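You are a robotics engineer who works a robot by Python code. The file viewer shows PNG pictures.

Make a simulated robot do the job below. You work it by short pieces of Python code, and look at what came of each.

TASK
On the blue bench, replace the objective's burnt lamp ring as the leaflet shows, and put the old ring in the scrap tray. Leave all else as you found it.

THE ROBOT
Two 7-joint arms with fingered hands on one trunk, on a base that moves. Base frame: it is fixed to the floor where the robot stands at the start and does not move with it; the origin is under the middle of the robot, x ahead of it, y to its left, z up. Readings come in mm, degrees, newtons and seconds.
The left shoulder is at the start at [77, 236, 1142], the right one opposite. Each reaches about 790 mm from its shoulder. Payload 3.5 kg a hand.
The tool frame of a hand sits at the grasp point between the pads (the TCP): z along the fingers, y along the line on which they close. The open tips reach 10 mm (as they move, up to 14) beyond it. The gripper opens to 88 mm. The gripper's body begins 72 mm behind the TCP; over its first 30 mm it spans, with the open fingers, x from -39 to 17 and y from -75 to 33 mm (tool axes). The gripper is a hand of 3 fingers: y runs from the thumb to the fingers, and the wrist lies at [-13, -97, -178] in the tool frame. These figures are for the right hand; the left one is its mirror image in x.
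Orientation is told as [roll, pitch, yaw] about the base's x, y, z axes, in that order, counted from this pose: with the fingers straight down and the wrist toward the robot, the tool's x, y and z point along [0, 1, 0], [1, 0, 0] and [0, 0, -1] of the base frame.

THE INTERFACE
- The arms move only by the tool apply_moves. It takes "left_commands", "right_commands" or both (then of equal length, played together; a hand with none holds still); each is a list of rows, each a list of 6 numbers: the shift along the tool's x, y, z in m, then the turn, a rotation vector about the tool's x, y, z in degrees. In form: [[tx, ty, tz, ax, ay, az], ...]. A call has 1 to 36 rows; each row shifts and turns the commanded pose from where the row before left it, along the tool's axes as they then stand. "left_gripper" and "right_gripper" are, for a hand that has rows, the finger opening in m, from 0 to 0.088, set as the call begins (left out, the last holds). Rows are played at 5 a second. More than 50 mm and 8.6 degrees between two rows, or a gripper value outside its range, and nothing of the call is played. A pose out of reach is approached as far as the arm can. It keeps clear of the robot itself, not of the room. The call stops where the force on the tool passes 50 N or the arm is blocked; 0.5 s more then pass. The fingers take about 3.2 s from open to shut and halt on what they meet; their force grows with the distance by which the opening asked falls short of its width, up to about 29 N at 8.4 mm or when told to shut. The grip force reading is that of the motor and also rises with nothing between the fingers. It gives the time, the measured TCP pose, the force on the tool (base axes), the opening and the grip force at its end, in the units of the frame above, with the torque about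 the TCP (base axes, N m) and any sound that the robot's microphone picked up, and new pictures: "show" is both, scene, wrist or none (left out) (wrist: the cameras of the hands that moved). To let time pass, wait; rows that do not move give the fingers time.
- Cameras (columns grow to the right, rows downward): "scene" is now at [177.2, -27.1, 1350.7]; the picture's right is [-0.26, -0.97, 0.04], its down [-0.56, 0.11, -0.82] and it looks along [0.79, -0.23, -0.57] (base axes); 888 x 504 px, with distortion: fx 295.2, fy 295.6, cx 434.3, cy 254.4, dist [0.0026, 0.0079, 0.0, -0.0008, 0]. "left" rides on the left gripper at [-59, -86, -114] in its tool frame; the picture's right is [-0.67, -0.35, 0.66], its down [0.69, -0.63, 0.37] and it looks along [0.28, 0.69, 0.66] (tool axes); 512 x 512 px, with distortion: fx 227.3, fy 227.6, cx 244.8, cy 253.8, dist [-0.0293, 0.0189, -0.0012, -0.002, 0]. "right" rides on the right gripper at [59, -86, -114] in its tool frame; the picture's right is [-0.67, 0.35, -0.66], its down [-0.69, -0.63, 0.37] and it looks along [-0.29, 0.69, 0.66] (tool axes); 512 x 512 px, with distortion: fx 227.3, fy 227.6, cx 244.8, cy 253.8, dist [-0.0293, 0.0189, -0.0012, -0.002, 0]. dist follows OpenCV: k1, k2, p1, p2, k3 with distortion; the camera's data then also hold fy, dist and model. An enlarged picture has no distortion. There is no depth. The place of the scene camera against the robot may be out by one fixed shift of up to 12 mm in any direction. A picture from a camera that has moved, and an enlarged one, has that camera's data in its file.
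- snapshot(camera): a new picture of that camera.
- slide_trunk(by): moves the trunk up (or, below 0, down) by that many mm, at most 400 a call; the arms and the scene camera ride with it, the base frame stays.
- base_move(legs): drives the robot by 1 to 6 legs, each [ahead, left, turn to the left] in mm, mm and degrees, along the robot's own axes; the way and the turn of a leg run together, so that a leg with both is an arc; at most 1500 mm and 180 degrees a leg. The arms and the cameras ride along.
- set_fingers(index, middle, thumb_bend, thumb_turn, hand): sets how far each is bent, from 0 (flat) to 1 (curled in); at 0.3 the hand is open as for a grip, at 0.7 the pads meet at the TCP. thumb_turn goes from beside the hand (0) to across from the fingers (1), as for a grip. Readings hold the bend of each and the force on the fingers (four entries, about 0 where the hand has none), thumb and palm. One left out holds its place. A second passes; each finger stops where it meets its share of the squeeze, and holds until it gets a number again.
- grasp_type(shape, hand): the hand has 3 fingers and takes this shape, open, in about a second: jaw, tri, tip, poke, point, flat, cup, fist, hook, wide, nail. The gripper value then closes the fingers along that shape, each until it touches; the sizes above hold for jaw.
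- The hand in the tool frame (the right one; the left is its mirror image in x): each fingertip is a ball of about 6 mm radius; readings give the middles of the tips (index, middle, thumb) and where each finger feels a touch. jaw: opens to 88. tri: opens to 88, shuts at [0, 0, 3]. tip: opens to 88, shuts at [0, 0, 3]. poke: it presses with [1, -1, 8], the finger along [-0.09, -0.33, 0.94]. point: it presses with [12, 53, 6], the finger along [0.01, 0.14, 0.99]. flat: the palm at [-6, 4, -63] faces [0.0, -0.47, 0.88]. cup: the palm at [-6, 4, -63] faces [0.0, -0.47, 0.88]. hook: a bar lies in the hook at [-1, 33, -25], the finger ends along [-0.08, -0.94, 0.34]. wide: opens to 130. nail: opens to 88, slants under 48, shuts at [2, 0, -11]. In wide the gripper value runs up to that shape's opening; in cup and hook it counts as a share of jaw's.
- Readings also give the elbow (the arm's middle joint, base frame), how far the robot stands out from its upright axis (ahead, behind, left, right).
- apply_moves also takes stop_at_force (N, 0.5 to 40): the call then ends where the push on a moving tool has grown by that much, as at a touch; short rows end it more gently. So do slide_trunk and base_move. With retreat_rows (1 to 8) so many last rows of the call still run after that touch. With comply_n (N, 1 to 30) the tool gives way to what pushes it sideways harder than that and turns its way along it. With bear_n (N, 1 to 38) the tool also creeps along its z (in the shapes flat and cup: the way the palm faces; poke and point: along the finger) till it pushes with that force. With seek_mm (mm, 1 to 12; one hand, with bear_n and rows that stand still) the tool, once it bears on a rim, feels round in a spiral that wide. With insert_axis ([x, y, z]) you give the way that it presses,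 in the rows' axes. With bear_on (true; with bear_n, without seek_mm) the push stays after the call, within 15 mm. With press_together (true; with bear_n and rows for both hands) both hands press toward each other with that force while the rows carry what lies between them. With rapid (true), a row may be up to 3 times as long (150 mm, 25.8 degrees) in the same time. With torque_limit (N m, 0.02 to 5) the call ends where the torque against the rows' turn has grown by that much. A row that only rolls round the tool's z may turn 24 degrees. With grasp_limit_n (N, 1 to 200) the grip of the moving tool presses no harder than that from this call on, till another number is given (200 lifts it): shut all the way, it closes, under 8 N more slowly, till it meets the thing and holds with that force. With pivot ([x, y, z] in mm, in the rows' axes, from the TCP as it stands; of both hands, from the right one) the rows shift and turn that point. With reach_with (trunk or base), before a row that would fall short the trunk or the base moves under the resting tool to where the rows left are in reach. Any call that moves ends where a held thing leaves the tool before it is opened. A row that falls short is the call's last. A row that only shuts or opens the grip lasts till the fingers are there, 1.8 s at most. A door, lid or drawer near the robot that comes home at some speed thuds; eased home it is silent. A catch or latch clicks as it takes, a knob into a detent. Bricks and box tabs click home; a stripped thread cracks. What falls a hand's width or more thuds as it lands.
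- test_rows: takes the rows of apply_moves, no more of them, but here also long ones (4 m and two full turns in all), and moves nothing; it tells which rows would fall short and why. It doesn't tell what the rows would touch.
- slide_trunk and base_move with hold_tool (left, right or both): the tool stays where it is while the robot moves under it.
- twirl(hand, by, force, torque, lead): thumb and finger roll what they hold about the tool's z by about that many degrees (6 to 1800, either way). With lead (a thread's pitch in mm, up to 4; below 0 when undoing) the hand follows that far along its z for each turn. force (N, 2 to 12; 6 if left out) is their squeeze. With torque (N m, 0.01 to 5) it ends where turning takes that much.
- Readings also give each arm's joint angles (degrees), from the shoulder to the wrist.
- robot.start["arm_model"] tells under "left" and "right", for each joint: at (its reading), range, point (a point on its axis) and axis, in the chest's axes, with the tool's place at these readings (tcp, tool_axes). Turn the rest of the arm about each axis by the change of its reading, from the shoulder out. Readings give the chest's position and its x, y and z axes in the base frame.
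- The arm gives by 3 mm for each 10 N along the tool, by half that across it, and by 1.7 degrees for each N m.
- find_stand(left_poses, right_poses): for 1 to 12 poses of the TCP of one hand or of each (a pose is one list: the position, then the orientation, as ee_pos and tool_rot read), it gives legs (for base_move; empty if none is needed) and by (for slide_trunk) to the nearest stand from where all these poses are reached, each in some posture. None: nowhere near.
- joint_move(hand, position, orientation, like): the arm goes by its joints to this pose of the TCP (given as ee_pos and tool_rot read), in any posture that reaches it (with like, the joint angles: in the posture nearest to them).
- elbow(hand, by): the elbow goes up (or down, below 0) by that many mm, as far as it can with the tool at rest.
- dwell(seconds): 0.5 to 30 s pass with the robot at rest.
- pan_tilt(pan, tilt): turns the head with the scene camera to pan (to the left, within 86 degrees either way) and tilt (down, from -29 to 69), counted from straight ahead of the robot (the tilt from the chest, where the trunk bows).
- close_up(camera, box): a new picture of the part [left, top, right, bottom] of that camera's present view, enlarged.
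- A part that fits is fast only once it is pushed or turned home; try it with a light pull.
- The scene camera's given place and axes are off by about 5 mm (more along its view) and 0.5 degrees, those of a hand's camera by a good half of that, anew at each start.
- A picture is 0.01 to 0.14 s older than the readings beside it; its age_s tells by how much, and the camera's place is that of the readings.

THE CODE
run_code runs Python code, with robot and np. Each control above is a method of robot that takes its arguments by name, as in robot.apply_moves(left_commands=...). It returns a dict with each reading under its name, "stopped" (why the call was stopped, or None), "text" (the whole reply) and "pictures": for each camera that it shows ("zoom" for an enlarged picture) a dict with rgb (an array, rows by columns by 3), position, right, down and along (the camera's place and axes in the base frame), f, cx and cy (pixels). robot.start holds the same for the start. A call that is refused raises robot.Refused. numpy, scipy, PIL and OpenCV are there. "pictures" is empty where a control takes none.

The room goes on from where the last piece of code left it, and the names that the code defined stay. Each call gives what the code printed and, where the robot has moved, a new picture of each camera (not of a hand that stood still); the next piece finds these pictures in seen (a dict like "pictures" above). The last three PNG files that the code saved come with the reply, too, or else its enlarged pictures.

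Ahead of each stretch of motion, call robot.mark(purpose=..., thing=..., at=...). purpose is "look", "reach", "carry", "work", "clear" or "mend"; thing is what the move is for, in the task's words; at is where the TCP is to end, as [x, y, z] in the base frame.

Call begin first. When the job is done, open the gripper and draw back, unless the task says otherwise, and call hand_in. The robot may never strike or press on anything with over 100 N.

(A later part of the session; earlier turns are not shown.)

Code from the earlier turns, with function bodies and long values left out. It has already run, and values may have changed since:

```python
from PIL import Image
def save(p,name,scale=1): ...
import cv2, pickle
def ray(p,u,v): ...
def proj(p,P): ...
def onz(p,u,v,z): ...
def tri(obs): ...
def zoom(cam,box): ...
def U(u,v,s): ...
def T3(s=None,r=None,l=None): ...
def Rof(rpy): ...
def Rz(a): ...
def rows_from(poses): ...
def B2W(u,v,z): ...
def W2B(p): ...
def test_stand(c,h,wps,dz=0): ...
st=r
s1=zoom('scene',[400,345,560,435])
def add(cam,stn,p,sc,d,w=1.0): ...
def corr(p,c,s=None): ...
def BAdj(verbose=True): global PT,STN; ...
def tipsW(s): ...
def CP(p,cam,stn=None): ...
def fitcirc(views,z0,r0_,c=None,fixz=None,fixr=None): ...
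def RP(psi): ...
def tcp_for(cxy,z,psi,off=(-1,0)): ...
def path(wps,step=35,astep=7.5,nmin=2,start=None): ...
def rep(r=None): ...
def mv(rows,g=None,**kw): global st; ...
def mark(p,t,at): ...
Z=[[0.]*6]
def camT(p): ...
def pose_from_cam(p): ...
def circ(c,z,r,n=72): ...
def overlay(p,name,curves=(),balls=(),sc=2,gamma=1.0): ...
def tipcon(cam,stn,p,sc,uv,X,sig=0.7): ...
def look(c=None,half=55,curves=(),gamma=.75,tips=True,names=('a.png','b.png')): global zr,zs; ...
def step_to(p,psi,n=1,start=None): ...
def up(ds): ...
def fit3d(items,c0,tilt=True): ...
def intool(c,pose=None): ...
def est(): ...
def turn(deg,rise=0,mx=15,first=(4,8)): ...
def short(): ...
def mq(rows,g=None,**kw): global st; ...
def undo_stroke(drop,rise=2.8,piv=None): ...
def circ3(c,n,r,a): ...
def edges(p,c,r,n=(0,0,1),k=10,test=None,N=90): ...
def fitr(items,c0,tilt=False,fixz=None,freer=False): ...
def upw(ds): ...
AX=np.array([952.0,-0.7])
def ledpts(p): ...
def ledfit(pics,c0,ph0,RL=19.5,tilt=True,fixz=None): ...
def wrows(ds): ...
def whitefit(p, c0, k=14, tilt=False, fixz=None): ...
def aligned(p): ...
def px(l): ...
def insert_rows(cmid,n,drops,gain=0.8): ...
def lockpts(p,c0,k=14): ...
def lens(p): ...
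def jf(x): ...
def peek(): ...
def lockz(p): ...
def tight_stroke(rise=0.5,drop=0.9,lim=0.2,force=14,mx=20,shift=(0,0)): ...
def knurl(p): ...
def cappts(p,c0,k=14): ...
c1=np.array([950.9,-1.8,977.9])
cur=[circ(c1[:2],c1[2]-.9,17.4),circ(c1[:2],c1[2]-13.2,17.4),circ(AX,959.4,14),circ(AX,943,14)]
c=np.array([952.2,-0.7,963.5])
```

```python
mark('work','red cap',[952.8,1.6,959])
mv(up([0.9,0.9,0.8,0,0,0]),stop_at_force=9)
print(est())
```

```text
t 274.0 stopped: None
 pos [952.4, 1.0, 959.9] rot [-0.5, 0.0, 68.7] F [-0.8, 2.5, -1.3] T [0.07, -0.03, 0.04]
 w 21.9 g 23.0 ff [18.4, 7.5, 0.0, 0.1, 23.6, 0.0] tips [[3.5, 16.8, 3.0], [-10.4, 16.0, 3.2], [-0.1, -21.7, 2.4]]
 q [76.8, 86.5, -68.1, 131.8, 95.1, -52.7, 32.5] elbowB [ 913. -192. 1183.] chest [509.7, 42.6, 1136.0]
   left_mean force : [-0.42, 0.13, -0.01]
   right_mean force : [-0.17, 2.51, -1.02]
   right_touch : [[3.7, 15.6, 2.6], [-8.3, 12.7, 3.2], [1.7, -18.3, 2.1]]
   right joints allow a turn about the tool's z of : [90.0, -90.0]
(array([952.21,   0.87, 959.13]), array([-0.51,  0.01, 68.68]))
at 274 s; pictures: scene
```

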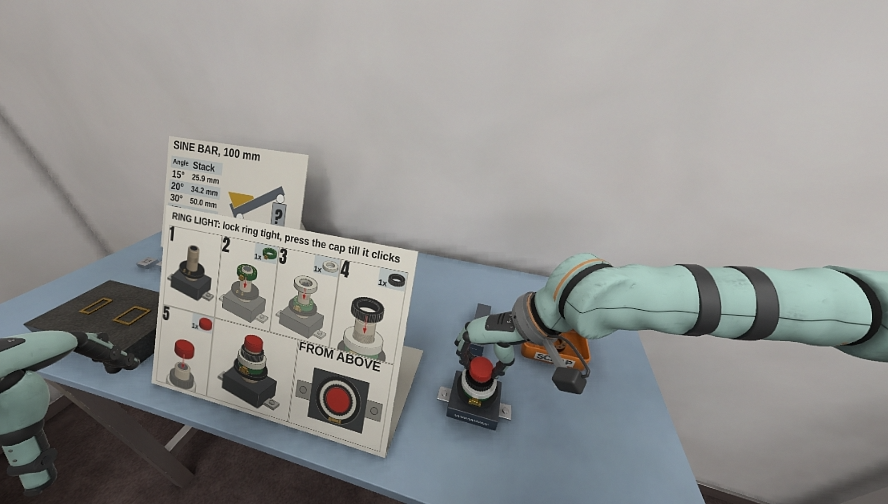

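```python
mv(up([0.5,0.5,0,0,0]),stop_at_force=3.5)
print(est())
look([952,-0.7,955],tips=False)
c=np.array([952.6,-0.7,962.7])
print(fitr(cappts(zs,c)+cappts(zr,c),c))
```

```text
t 275.2 stopped: stopped in row 3 (right hand): the force on the tool changed by as much as was asked; the commanded pose now lies on the row's line, as far along as the tool got
 pos [952.3, 0.9, 960.0] rot [-0.5, 0.0, 68.7] F [-0.2, 2.2, -2.1] T [0.07, -0.03, 0.03]
 w 21.2 g 24.4 ff [18.3, 7.5, 0.0, 0.1, 23.3, 0.0] tips [[3.8, 17.6, 2.8], [-10.4, 16.0, 3.2], [-0.1, -21.7, 2.4]]
 q [76.8, 86.6, -68.0, 131.8, 95.1, -52.7, 32.5] elbowB [ 913. -192. 1183.] chest [509.8, 42.7, 1136.0]
   right_touch : [[4.9, 15.1, 3.0], [-8.0, 13.2, 2.7], [0.9, -18.9, 1.6]]
   right joints allow a turn about the tool's z of : [80.0, -90.0]
   stopped in row 3 (right hand) : the force on the tool changed by as much as was asked; the commanded pose now lies on the row's line, as far along as the tool got
(array([952.16,   0.77, 959.29]), array([-0.51,  0.  , 68.68]))
(array([953.52,  -1.01, 961.7 ]), array([0., 0., 1.]), 0.0, 0.1, 33)
at 275 s; pictures: scene, a.png, b.png
```

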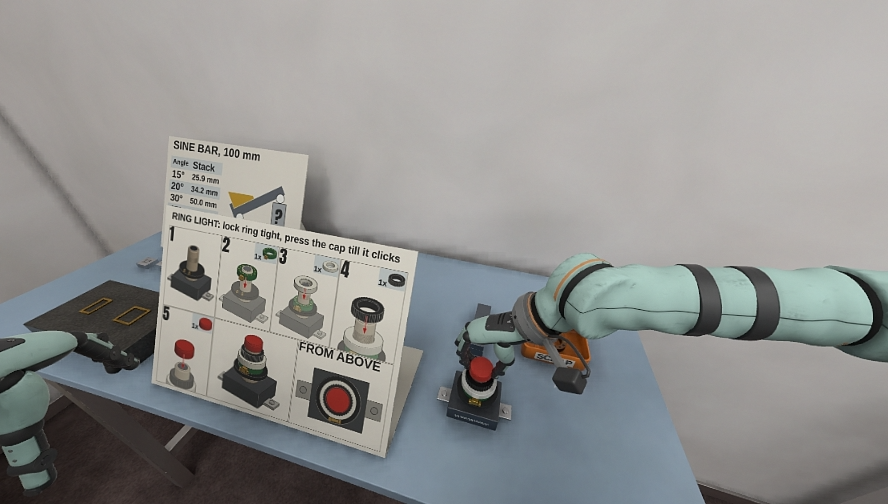

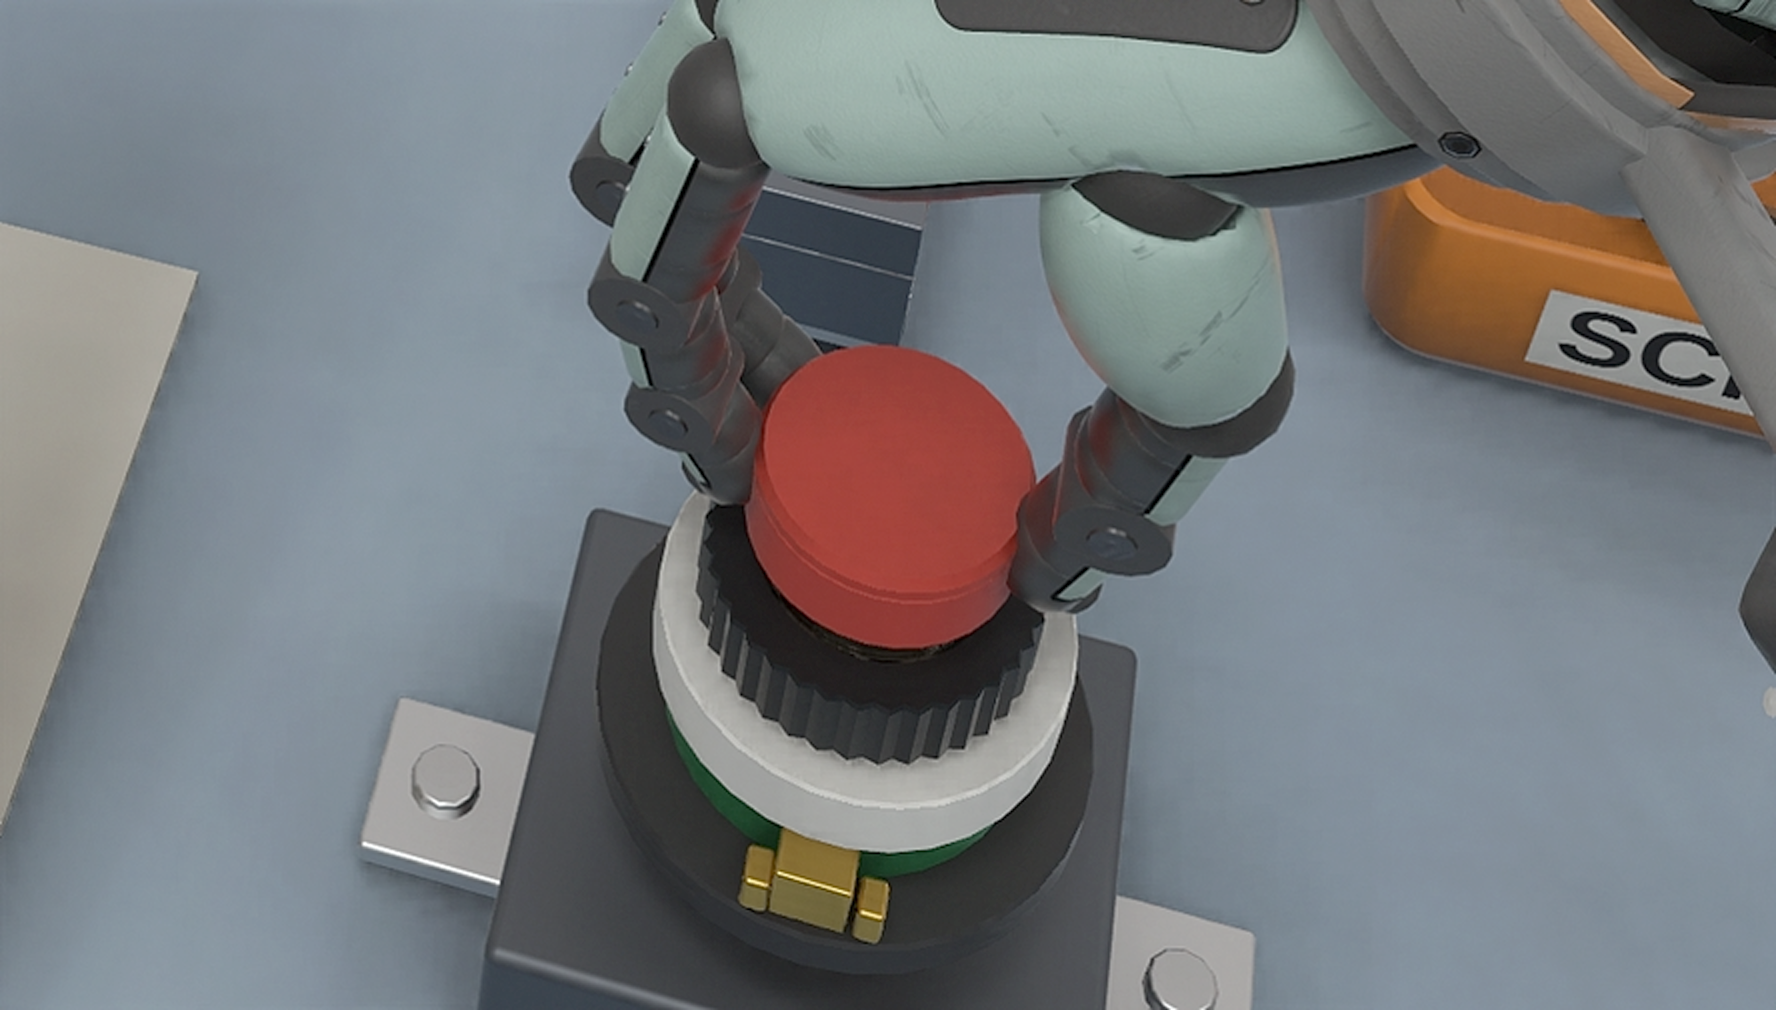

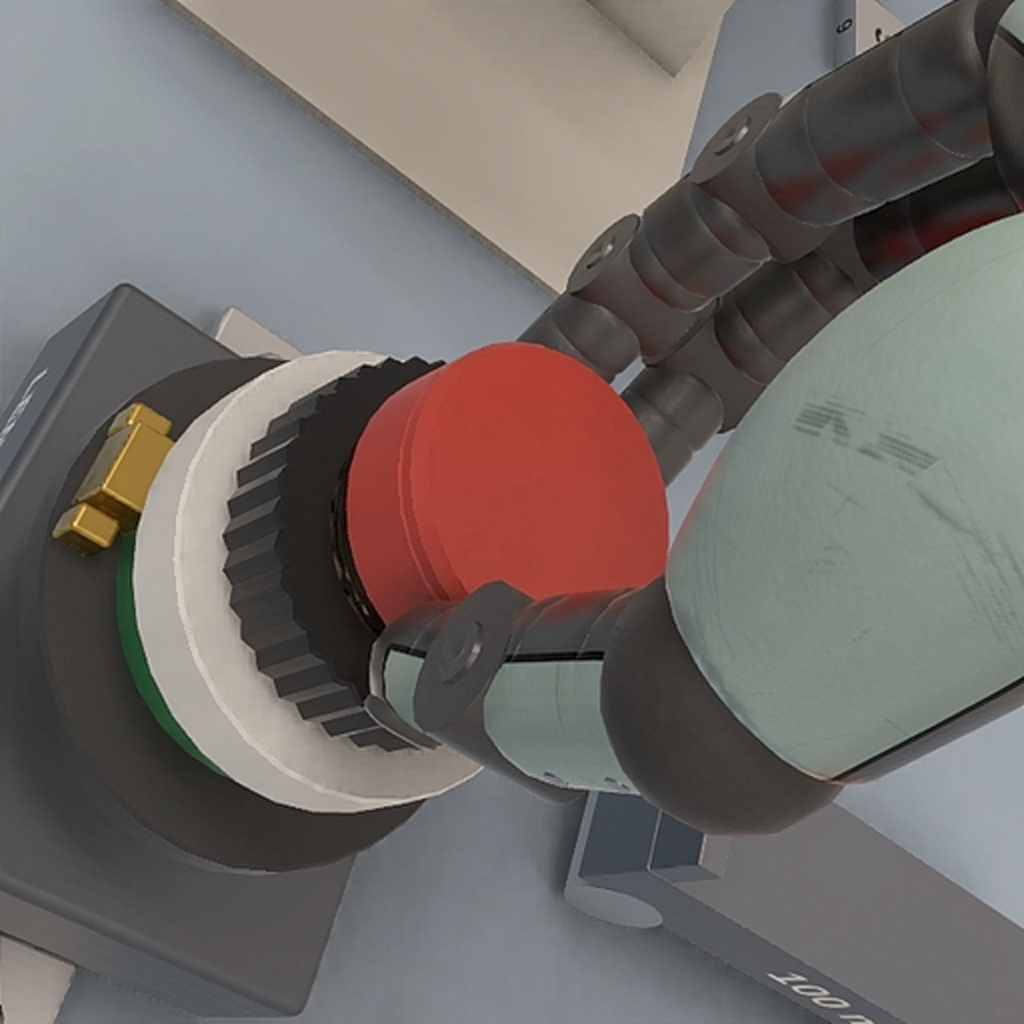

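```python
p0,e0=est()
rows=path([(p0+[0,0,35],80),(p0+[-20,-30,75],70),([880,-110,1070],45)],step=25,start=(p0,e0))
print(np.round(rows,3))
print(robot.test_rows(right_commands=rows)['text'])
```

```text
[[-0.   -0.   -0.01 -0.    0.24  0.02]
 [-0.   -0.   -0.02 -0.    0.27  0.16]
 [ 0.   -0.01 -0.02  0.    0.    3.01]
 [ 0.   -0.02 -0.01  0.    0.    4.83]
 [ 0.   -0.02 -0.01  0.    0.    5.21]
 [-0.   -0.02 -0.01  0.    0.    5.34]
 [-0.   -0.02 -0.01  0.    0.    5.5 ]
 [-0.01 -0.02 -0.01  0.    0.    5.65]
 [-0.01 -0.01 -0.    0.    0.    3.73]
 [-0.   -0.01 -0.    0.    0.    1.73]]
right hand would fall short: row 9 (row 9: joint 4 at its end (1 is at the shoulder); short by 11.0 mm and 3.0 degrees; the last pose is in reach with the trunk moved by -50.0 mm; with reach_with the robot looks for a place from which the rows are in reach)
right fingertips at the last pose, as now bent (base frame): [[892.0, -98.0, 1067.0], [898.0, -110.0, 1067.0], [861.0, -123.0, 1068.0]]
at 275 s; pictures: scene
```

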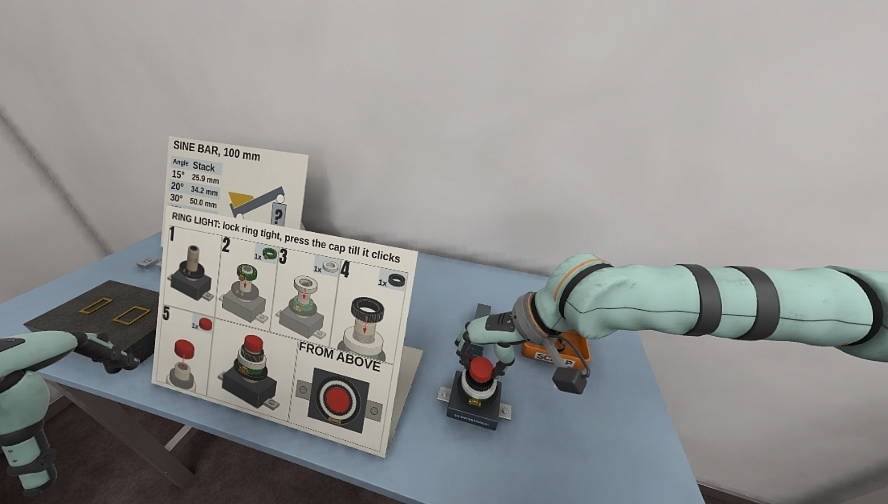

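```python
end=[915,-120,1065]
rows=path([(p0+[0,0,35],80),(p0+[-10,-32,72],74),(end,55)],step=25,start=(p0,e0))
t=robot.test_rows(right_commands=rows)['text']; print(t)
if 'short' not in t.split('\n')[0] or 'no ' in t.split('\n')[0]:
    mark('clear','red cap',end)
    mv(Z,g=60)
    if st['right_gripper_width']>45:
        mv(rows,g=88)
    zf=zoom('scene',[400,330,610,449]); save(zf,'a.png',2)
    save(s1,'b.png',2)
```

```text
every row is in reach
right fingertips at the last pose, as now bent (base frame): [[925.0, -106.0, 1062.0], [933.0, -117.0, 1062.0], [899.0, -136.0, 1063.0]]
t 277.2 stopped: None
 pos [951.8, 0.1, 958.4] rot [-0.5, 0.1, 68.7] F [0.1, -0.6, 0.5] T [-0.01, -0.02, 0.01]
 w 61.9 g 0.2 ff [0.1, 0.0, 0.0, 0.0, 0.1, 0.0] tips [[3.1, 34.6, 4.4], [-9.4, 35.6, 3.0], [0.1, -36.8, 2.9]]
 q [76.8, 86.7, -68.0, 132.0, 95.1, -52.8, 32.6] elbowB [ 913. -194. 1183.] chest [509.6, 42.1, 1136.0]
   left_mean force : [-0.07, -0.03, -0.02]
   right_mean force : [0.18, 0.81, -0.56]
   right joints allow a turn about the tool's z of : [80.0, -90.0]
t 279.5 stopped: None
 pos [914.5, -119.1, 1065.6] rot [-0.1, 0.2, 43.6] F [0.3, 0.6, -0.5] T [-0.03, -0.02, -0.01]
 w 82.2 g 0.1 ff [0.0, 0.1, 0.0, 0.0, 0.1, 0.0] tips [[4.9, 48.8, 2.7], [-9.5, 50.2, 3.7], [0.3, -50.0, 0.7]]
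 q [75.6, 124.1, -51.7, 143.9, 120.5, -55.9, 38.2] elbowB [ 764. -287. 1267.] chest [509.2, 41.3, 1135.2]
   right joints allow a turn about the tool's z of : [0.0, -60.0]
at 279 s; pictures: scene, right, a.png, b.png
```

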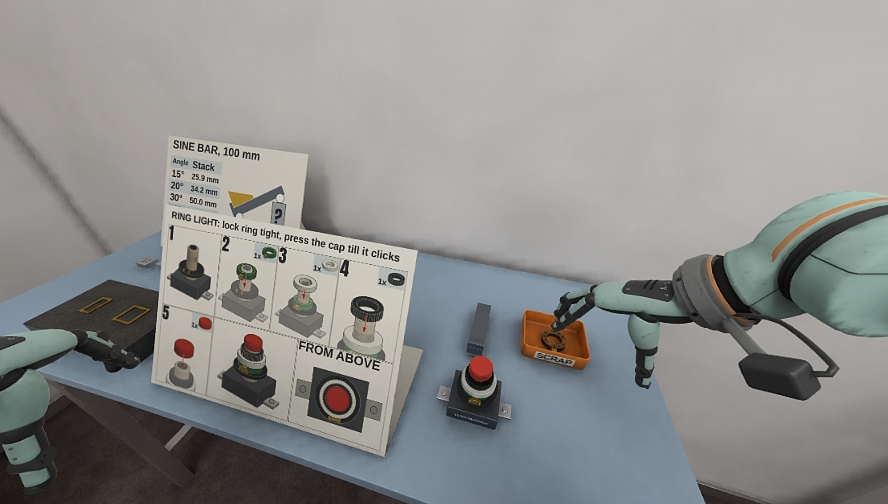

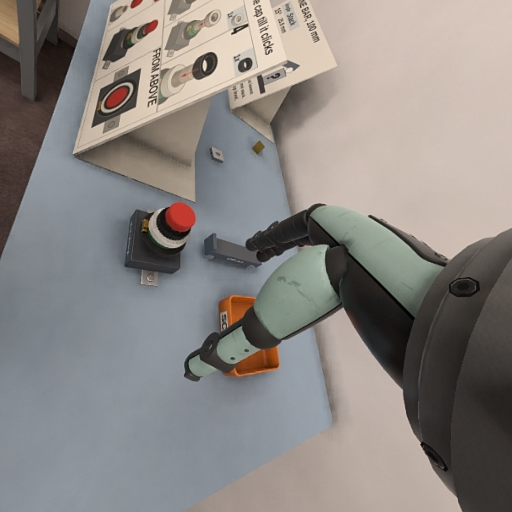

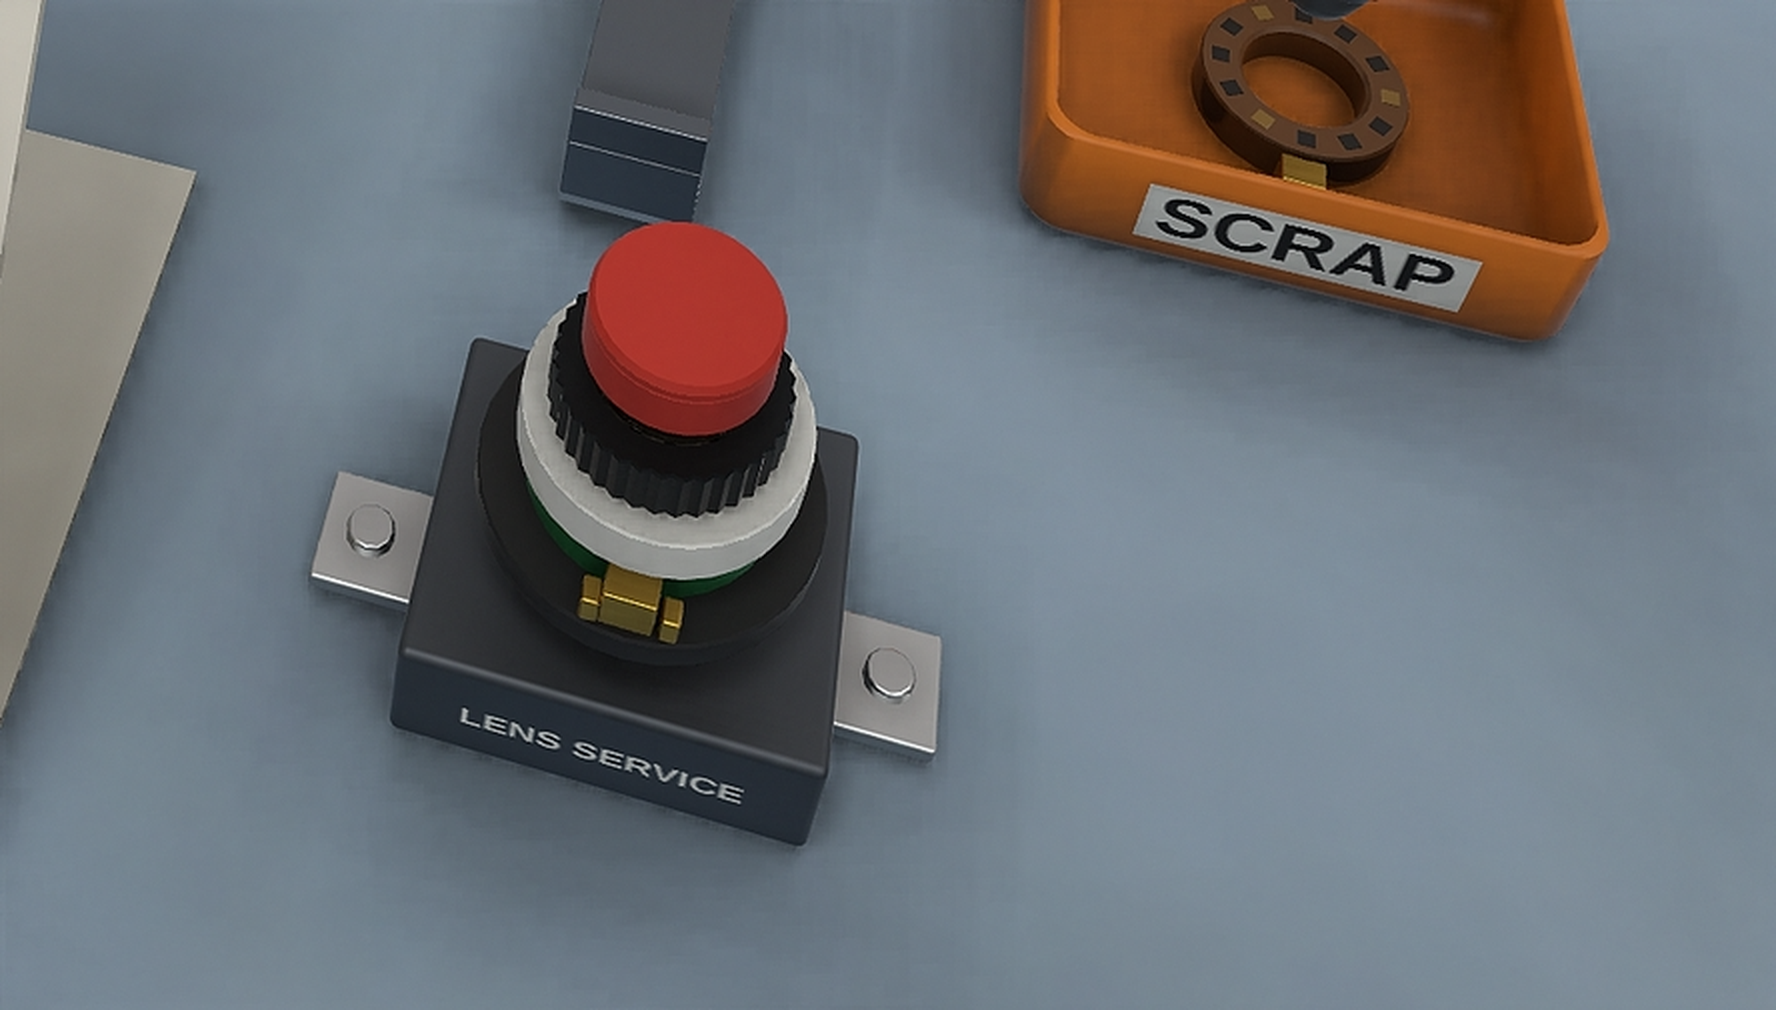

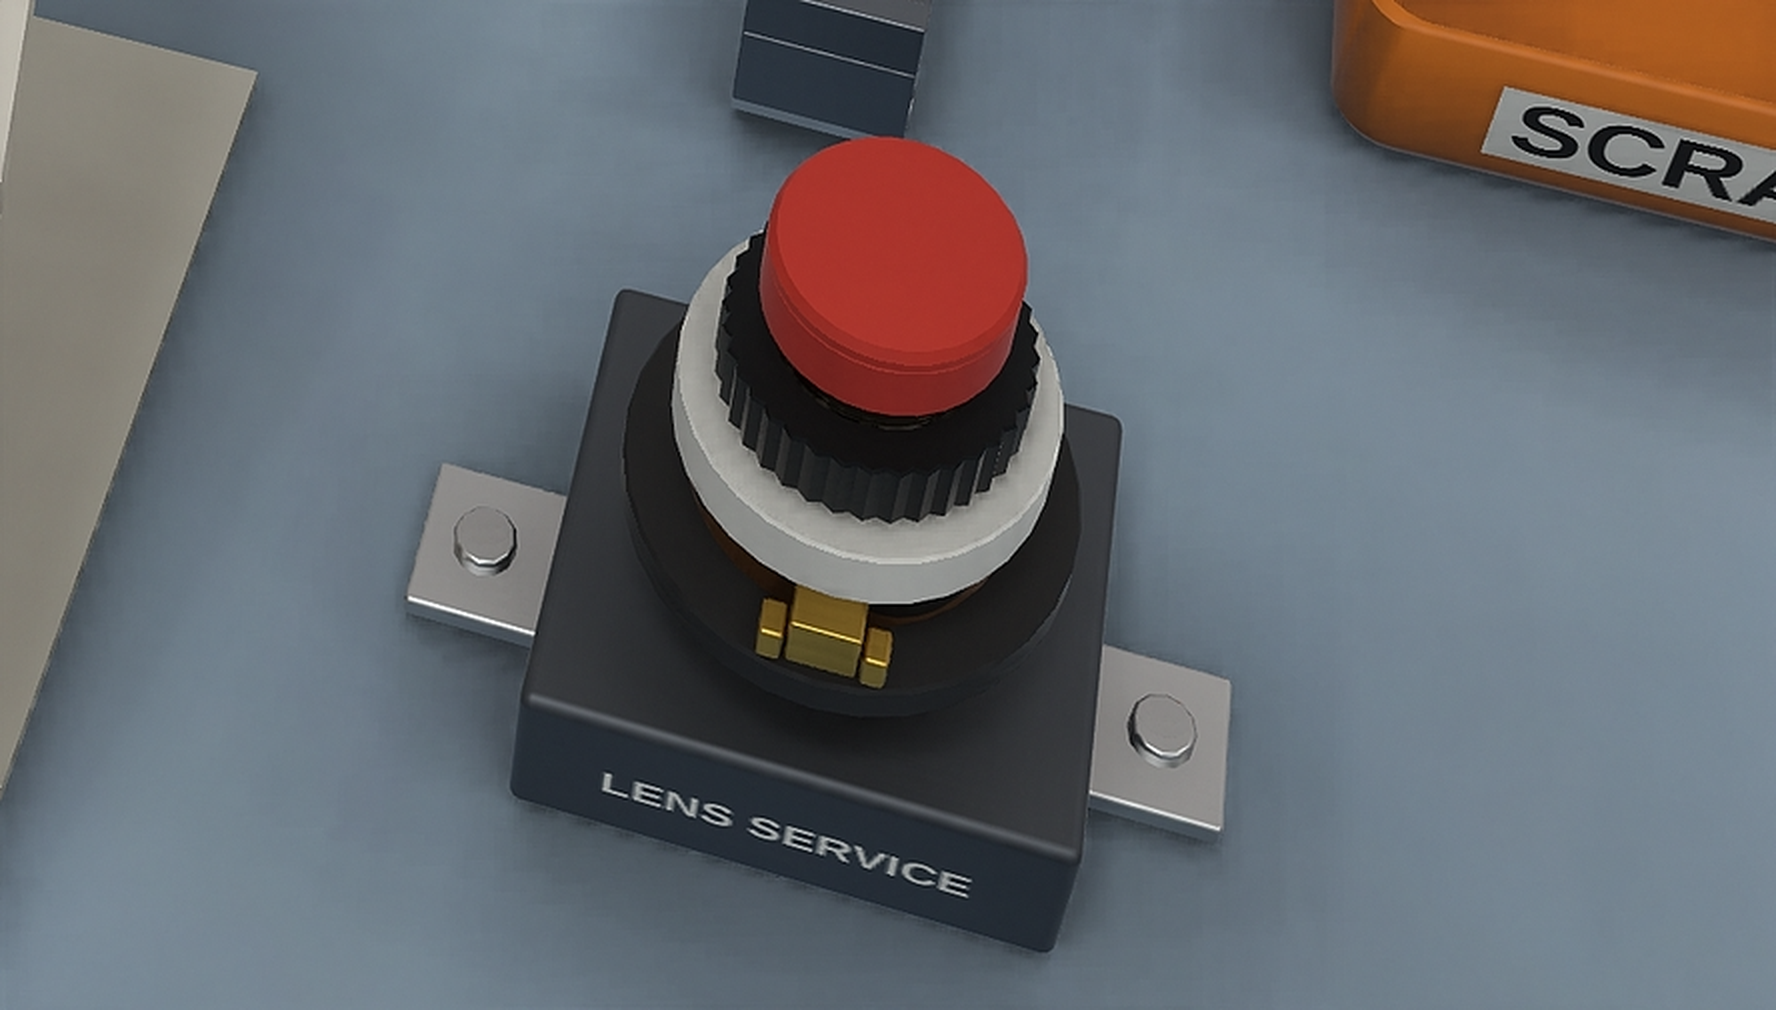

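```python
s2=zoom('scene',[400,345,560,435])
A=np.asarray(s1['rgb']).astype(np.uint8); B=np.asarray(s2['rgb']).astype(np.uint8)
ga=cv2.cvtColor(A,cv2.COLOR_RGB2GRAY).astype(np.float32); gb=cv2.cvtColor(B,cv2.COLOR_RGB2GRAY).astype(np.float32)
m=np.zeros(ga.shape,np.uint8); m[130:490,190:630]=1; cv2.ellipse(m,(435,190),(120,150),0,0,360,0,-1)
W=np.eye(2,3,dtype=np.float32)
cc,W=cv2.findTransformECC(ga,gb,W,cv2.MOTION_AFFINE,(3,200,1e-6),m,5); print(cc,W)
Bw=cv2.warpAffine(B,W,A.shape[1::-1],flags=cv2.INTER_CUBIC|cv2.WARP_INVERSE_MAP)
sl=np.s_[50:370,300:560]
out=np.hstack([A[sl],Bw[sl],np.clip(cv2.absdiff(A,Bw)[sl].astype(int)*3,0,255).astype(np.uint8)])
Image.fromarray(cv2.resize(out,None,fx=2.3,fy=2.3,interpolation=cv2.INTER_CUBIC)).save('a.png')
save(zoom('right',[115,185,215,285]),'b.png',2)
```

```text
0.9949394214322184 [[ 1.    0.   -0.16]
 [ 0.    1.   -5.96]]
at 279 s; pictures: a.png, b.png
```

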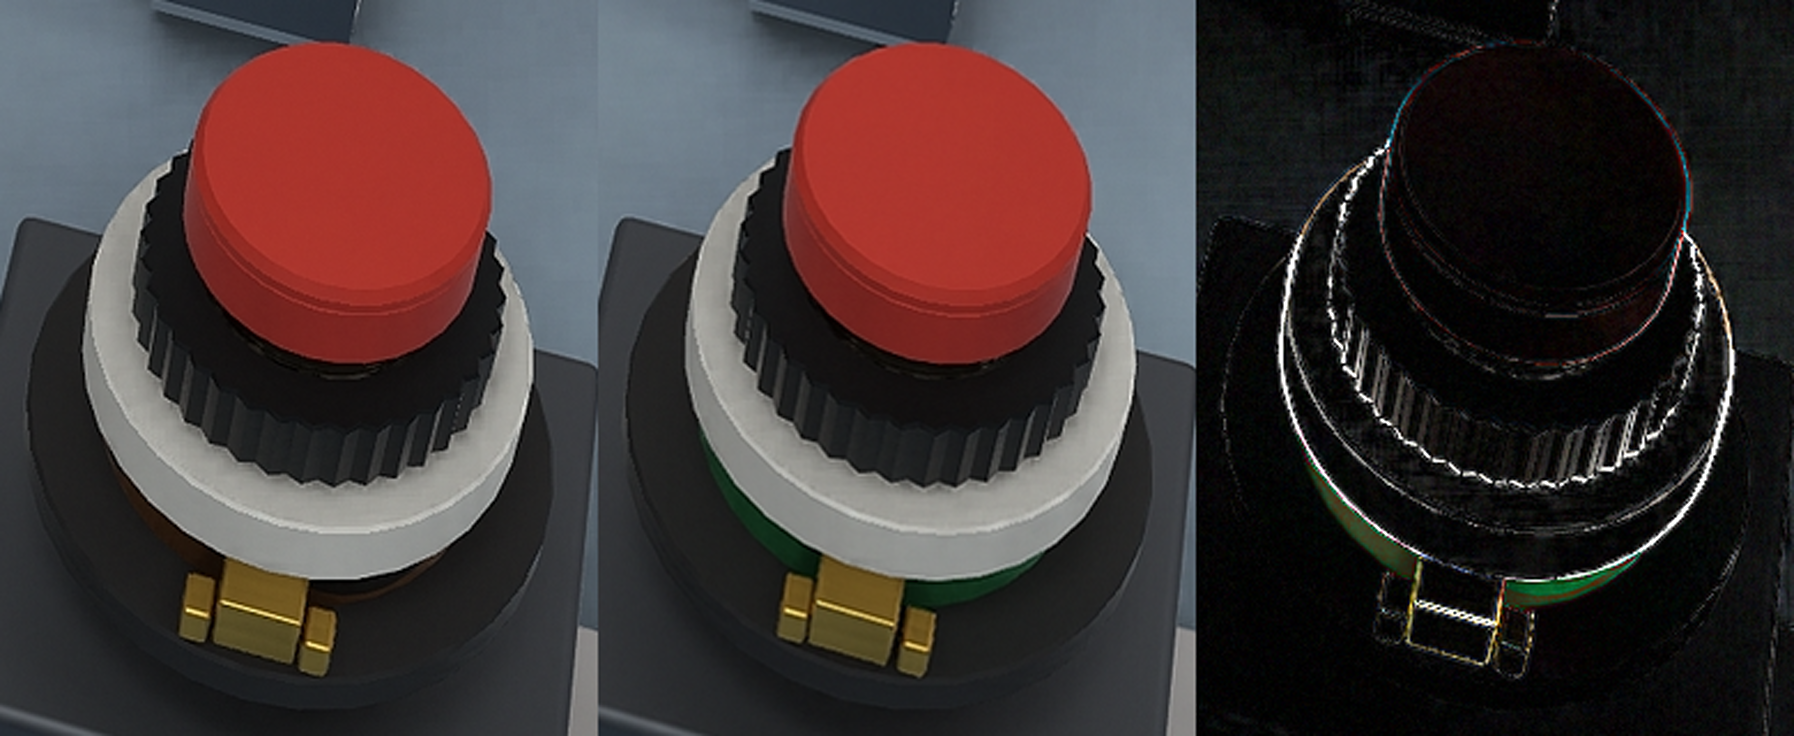

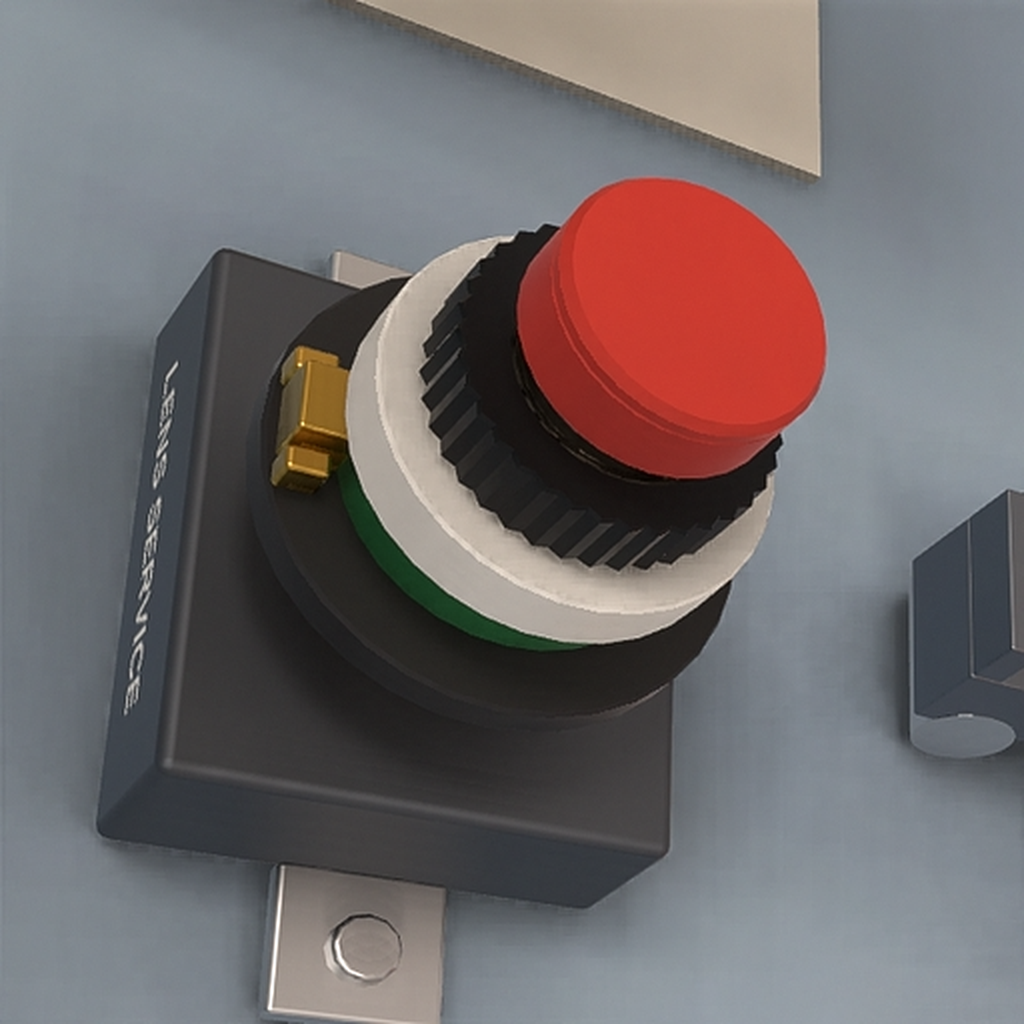

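Request:
hand_in()

```text
Handed in.
```

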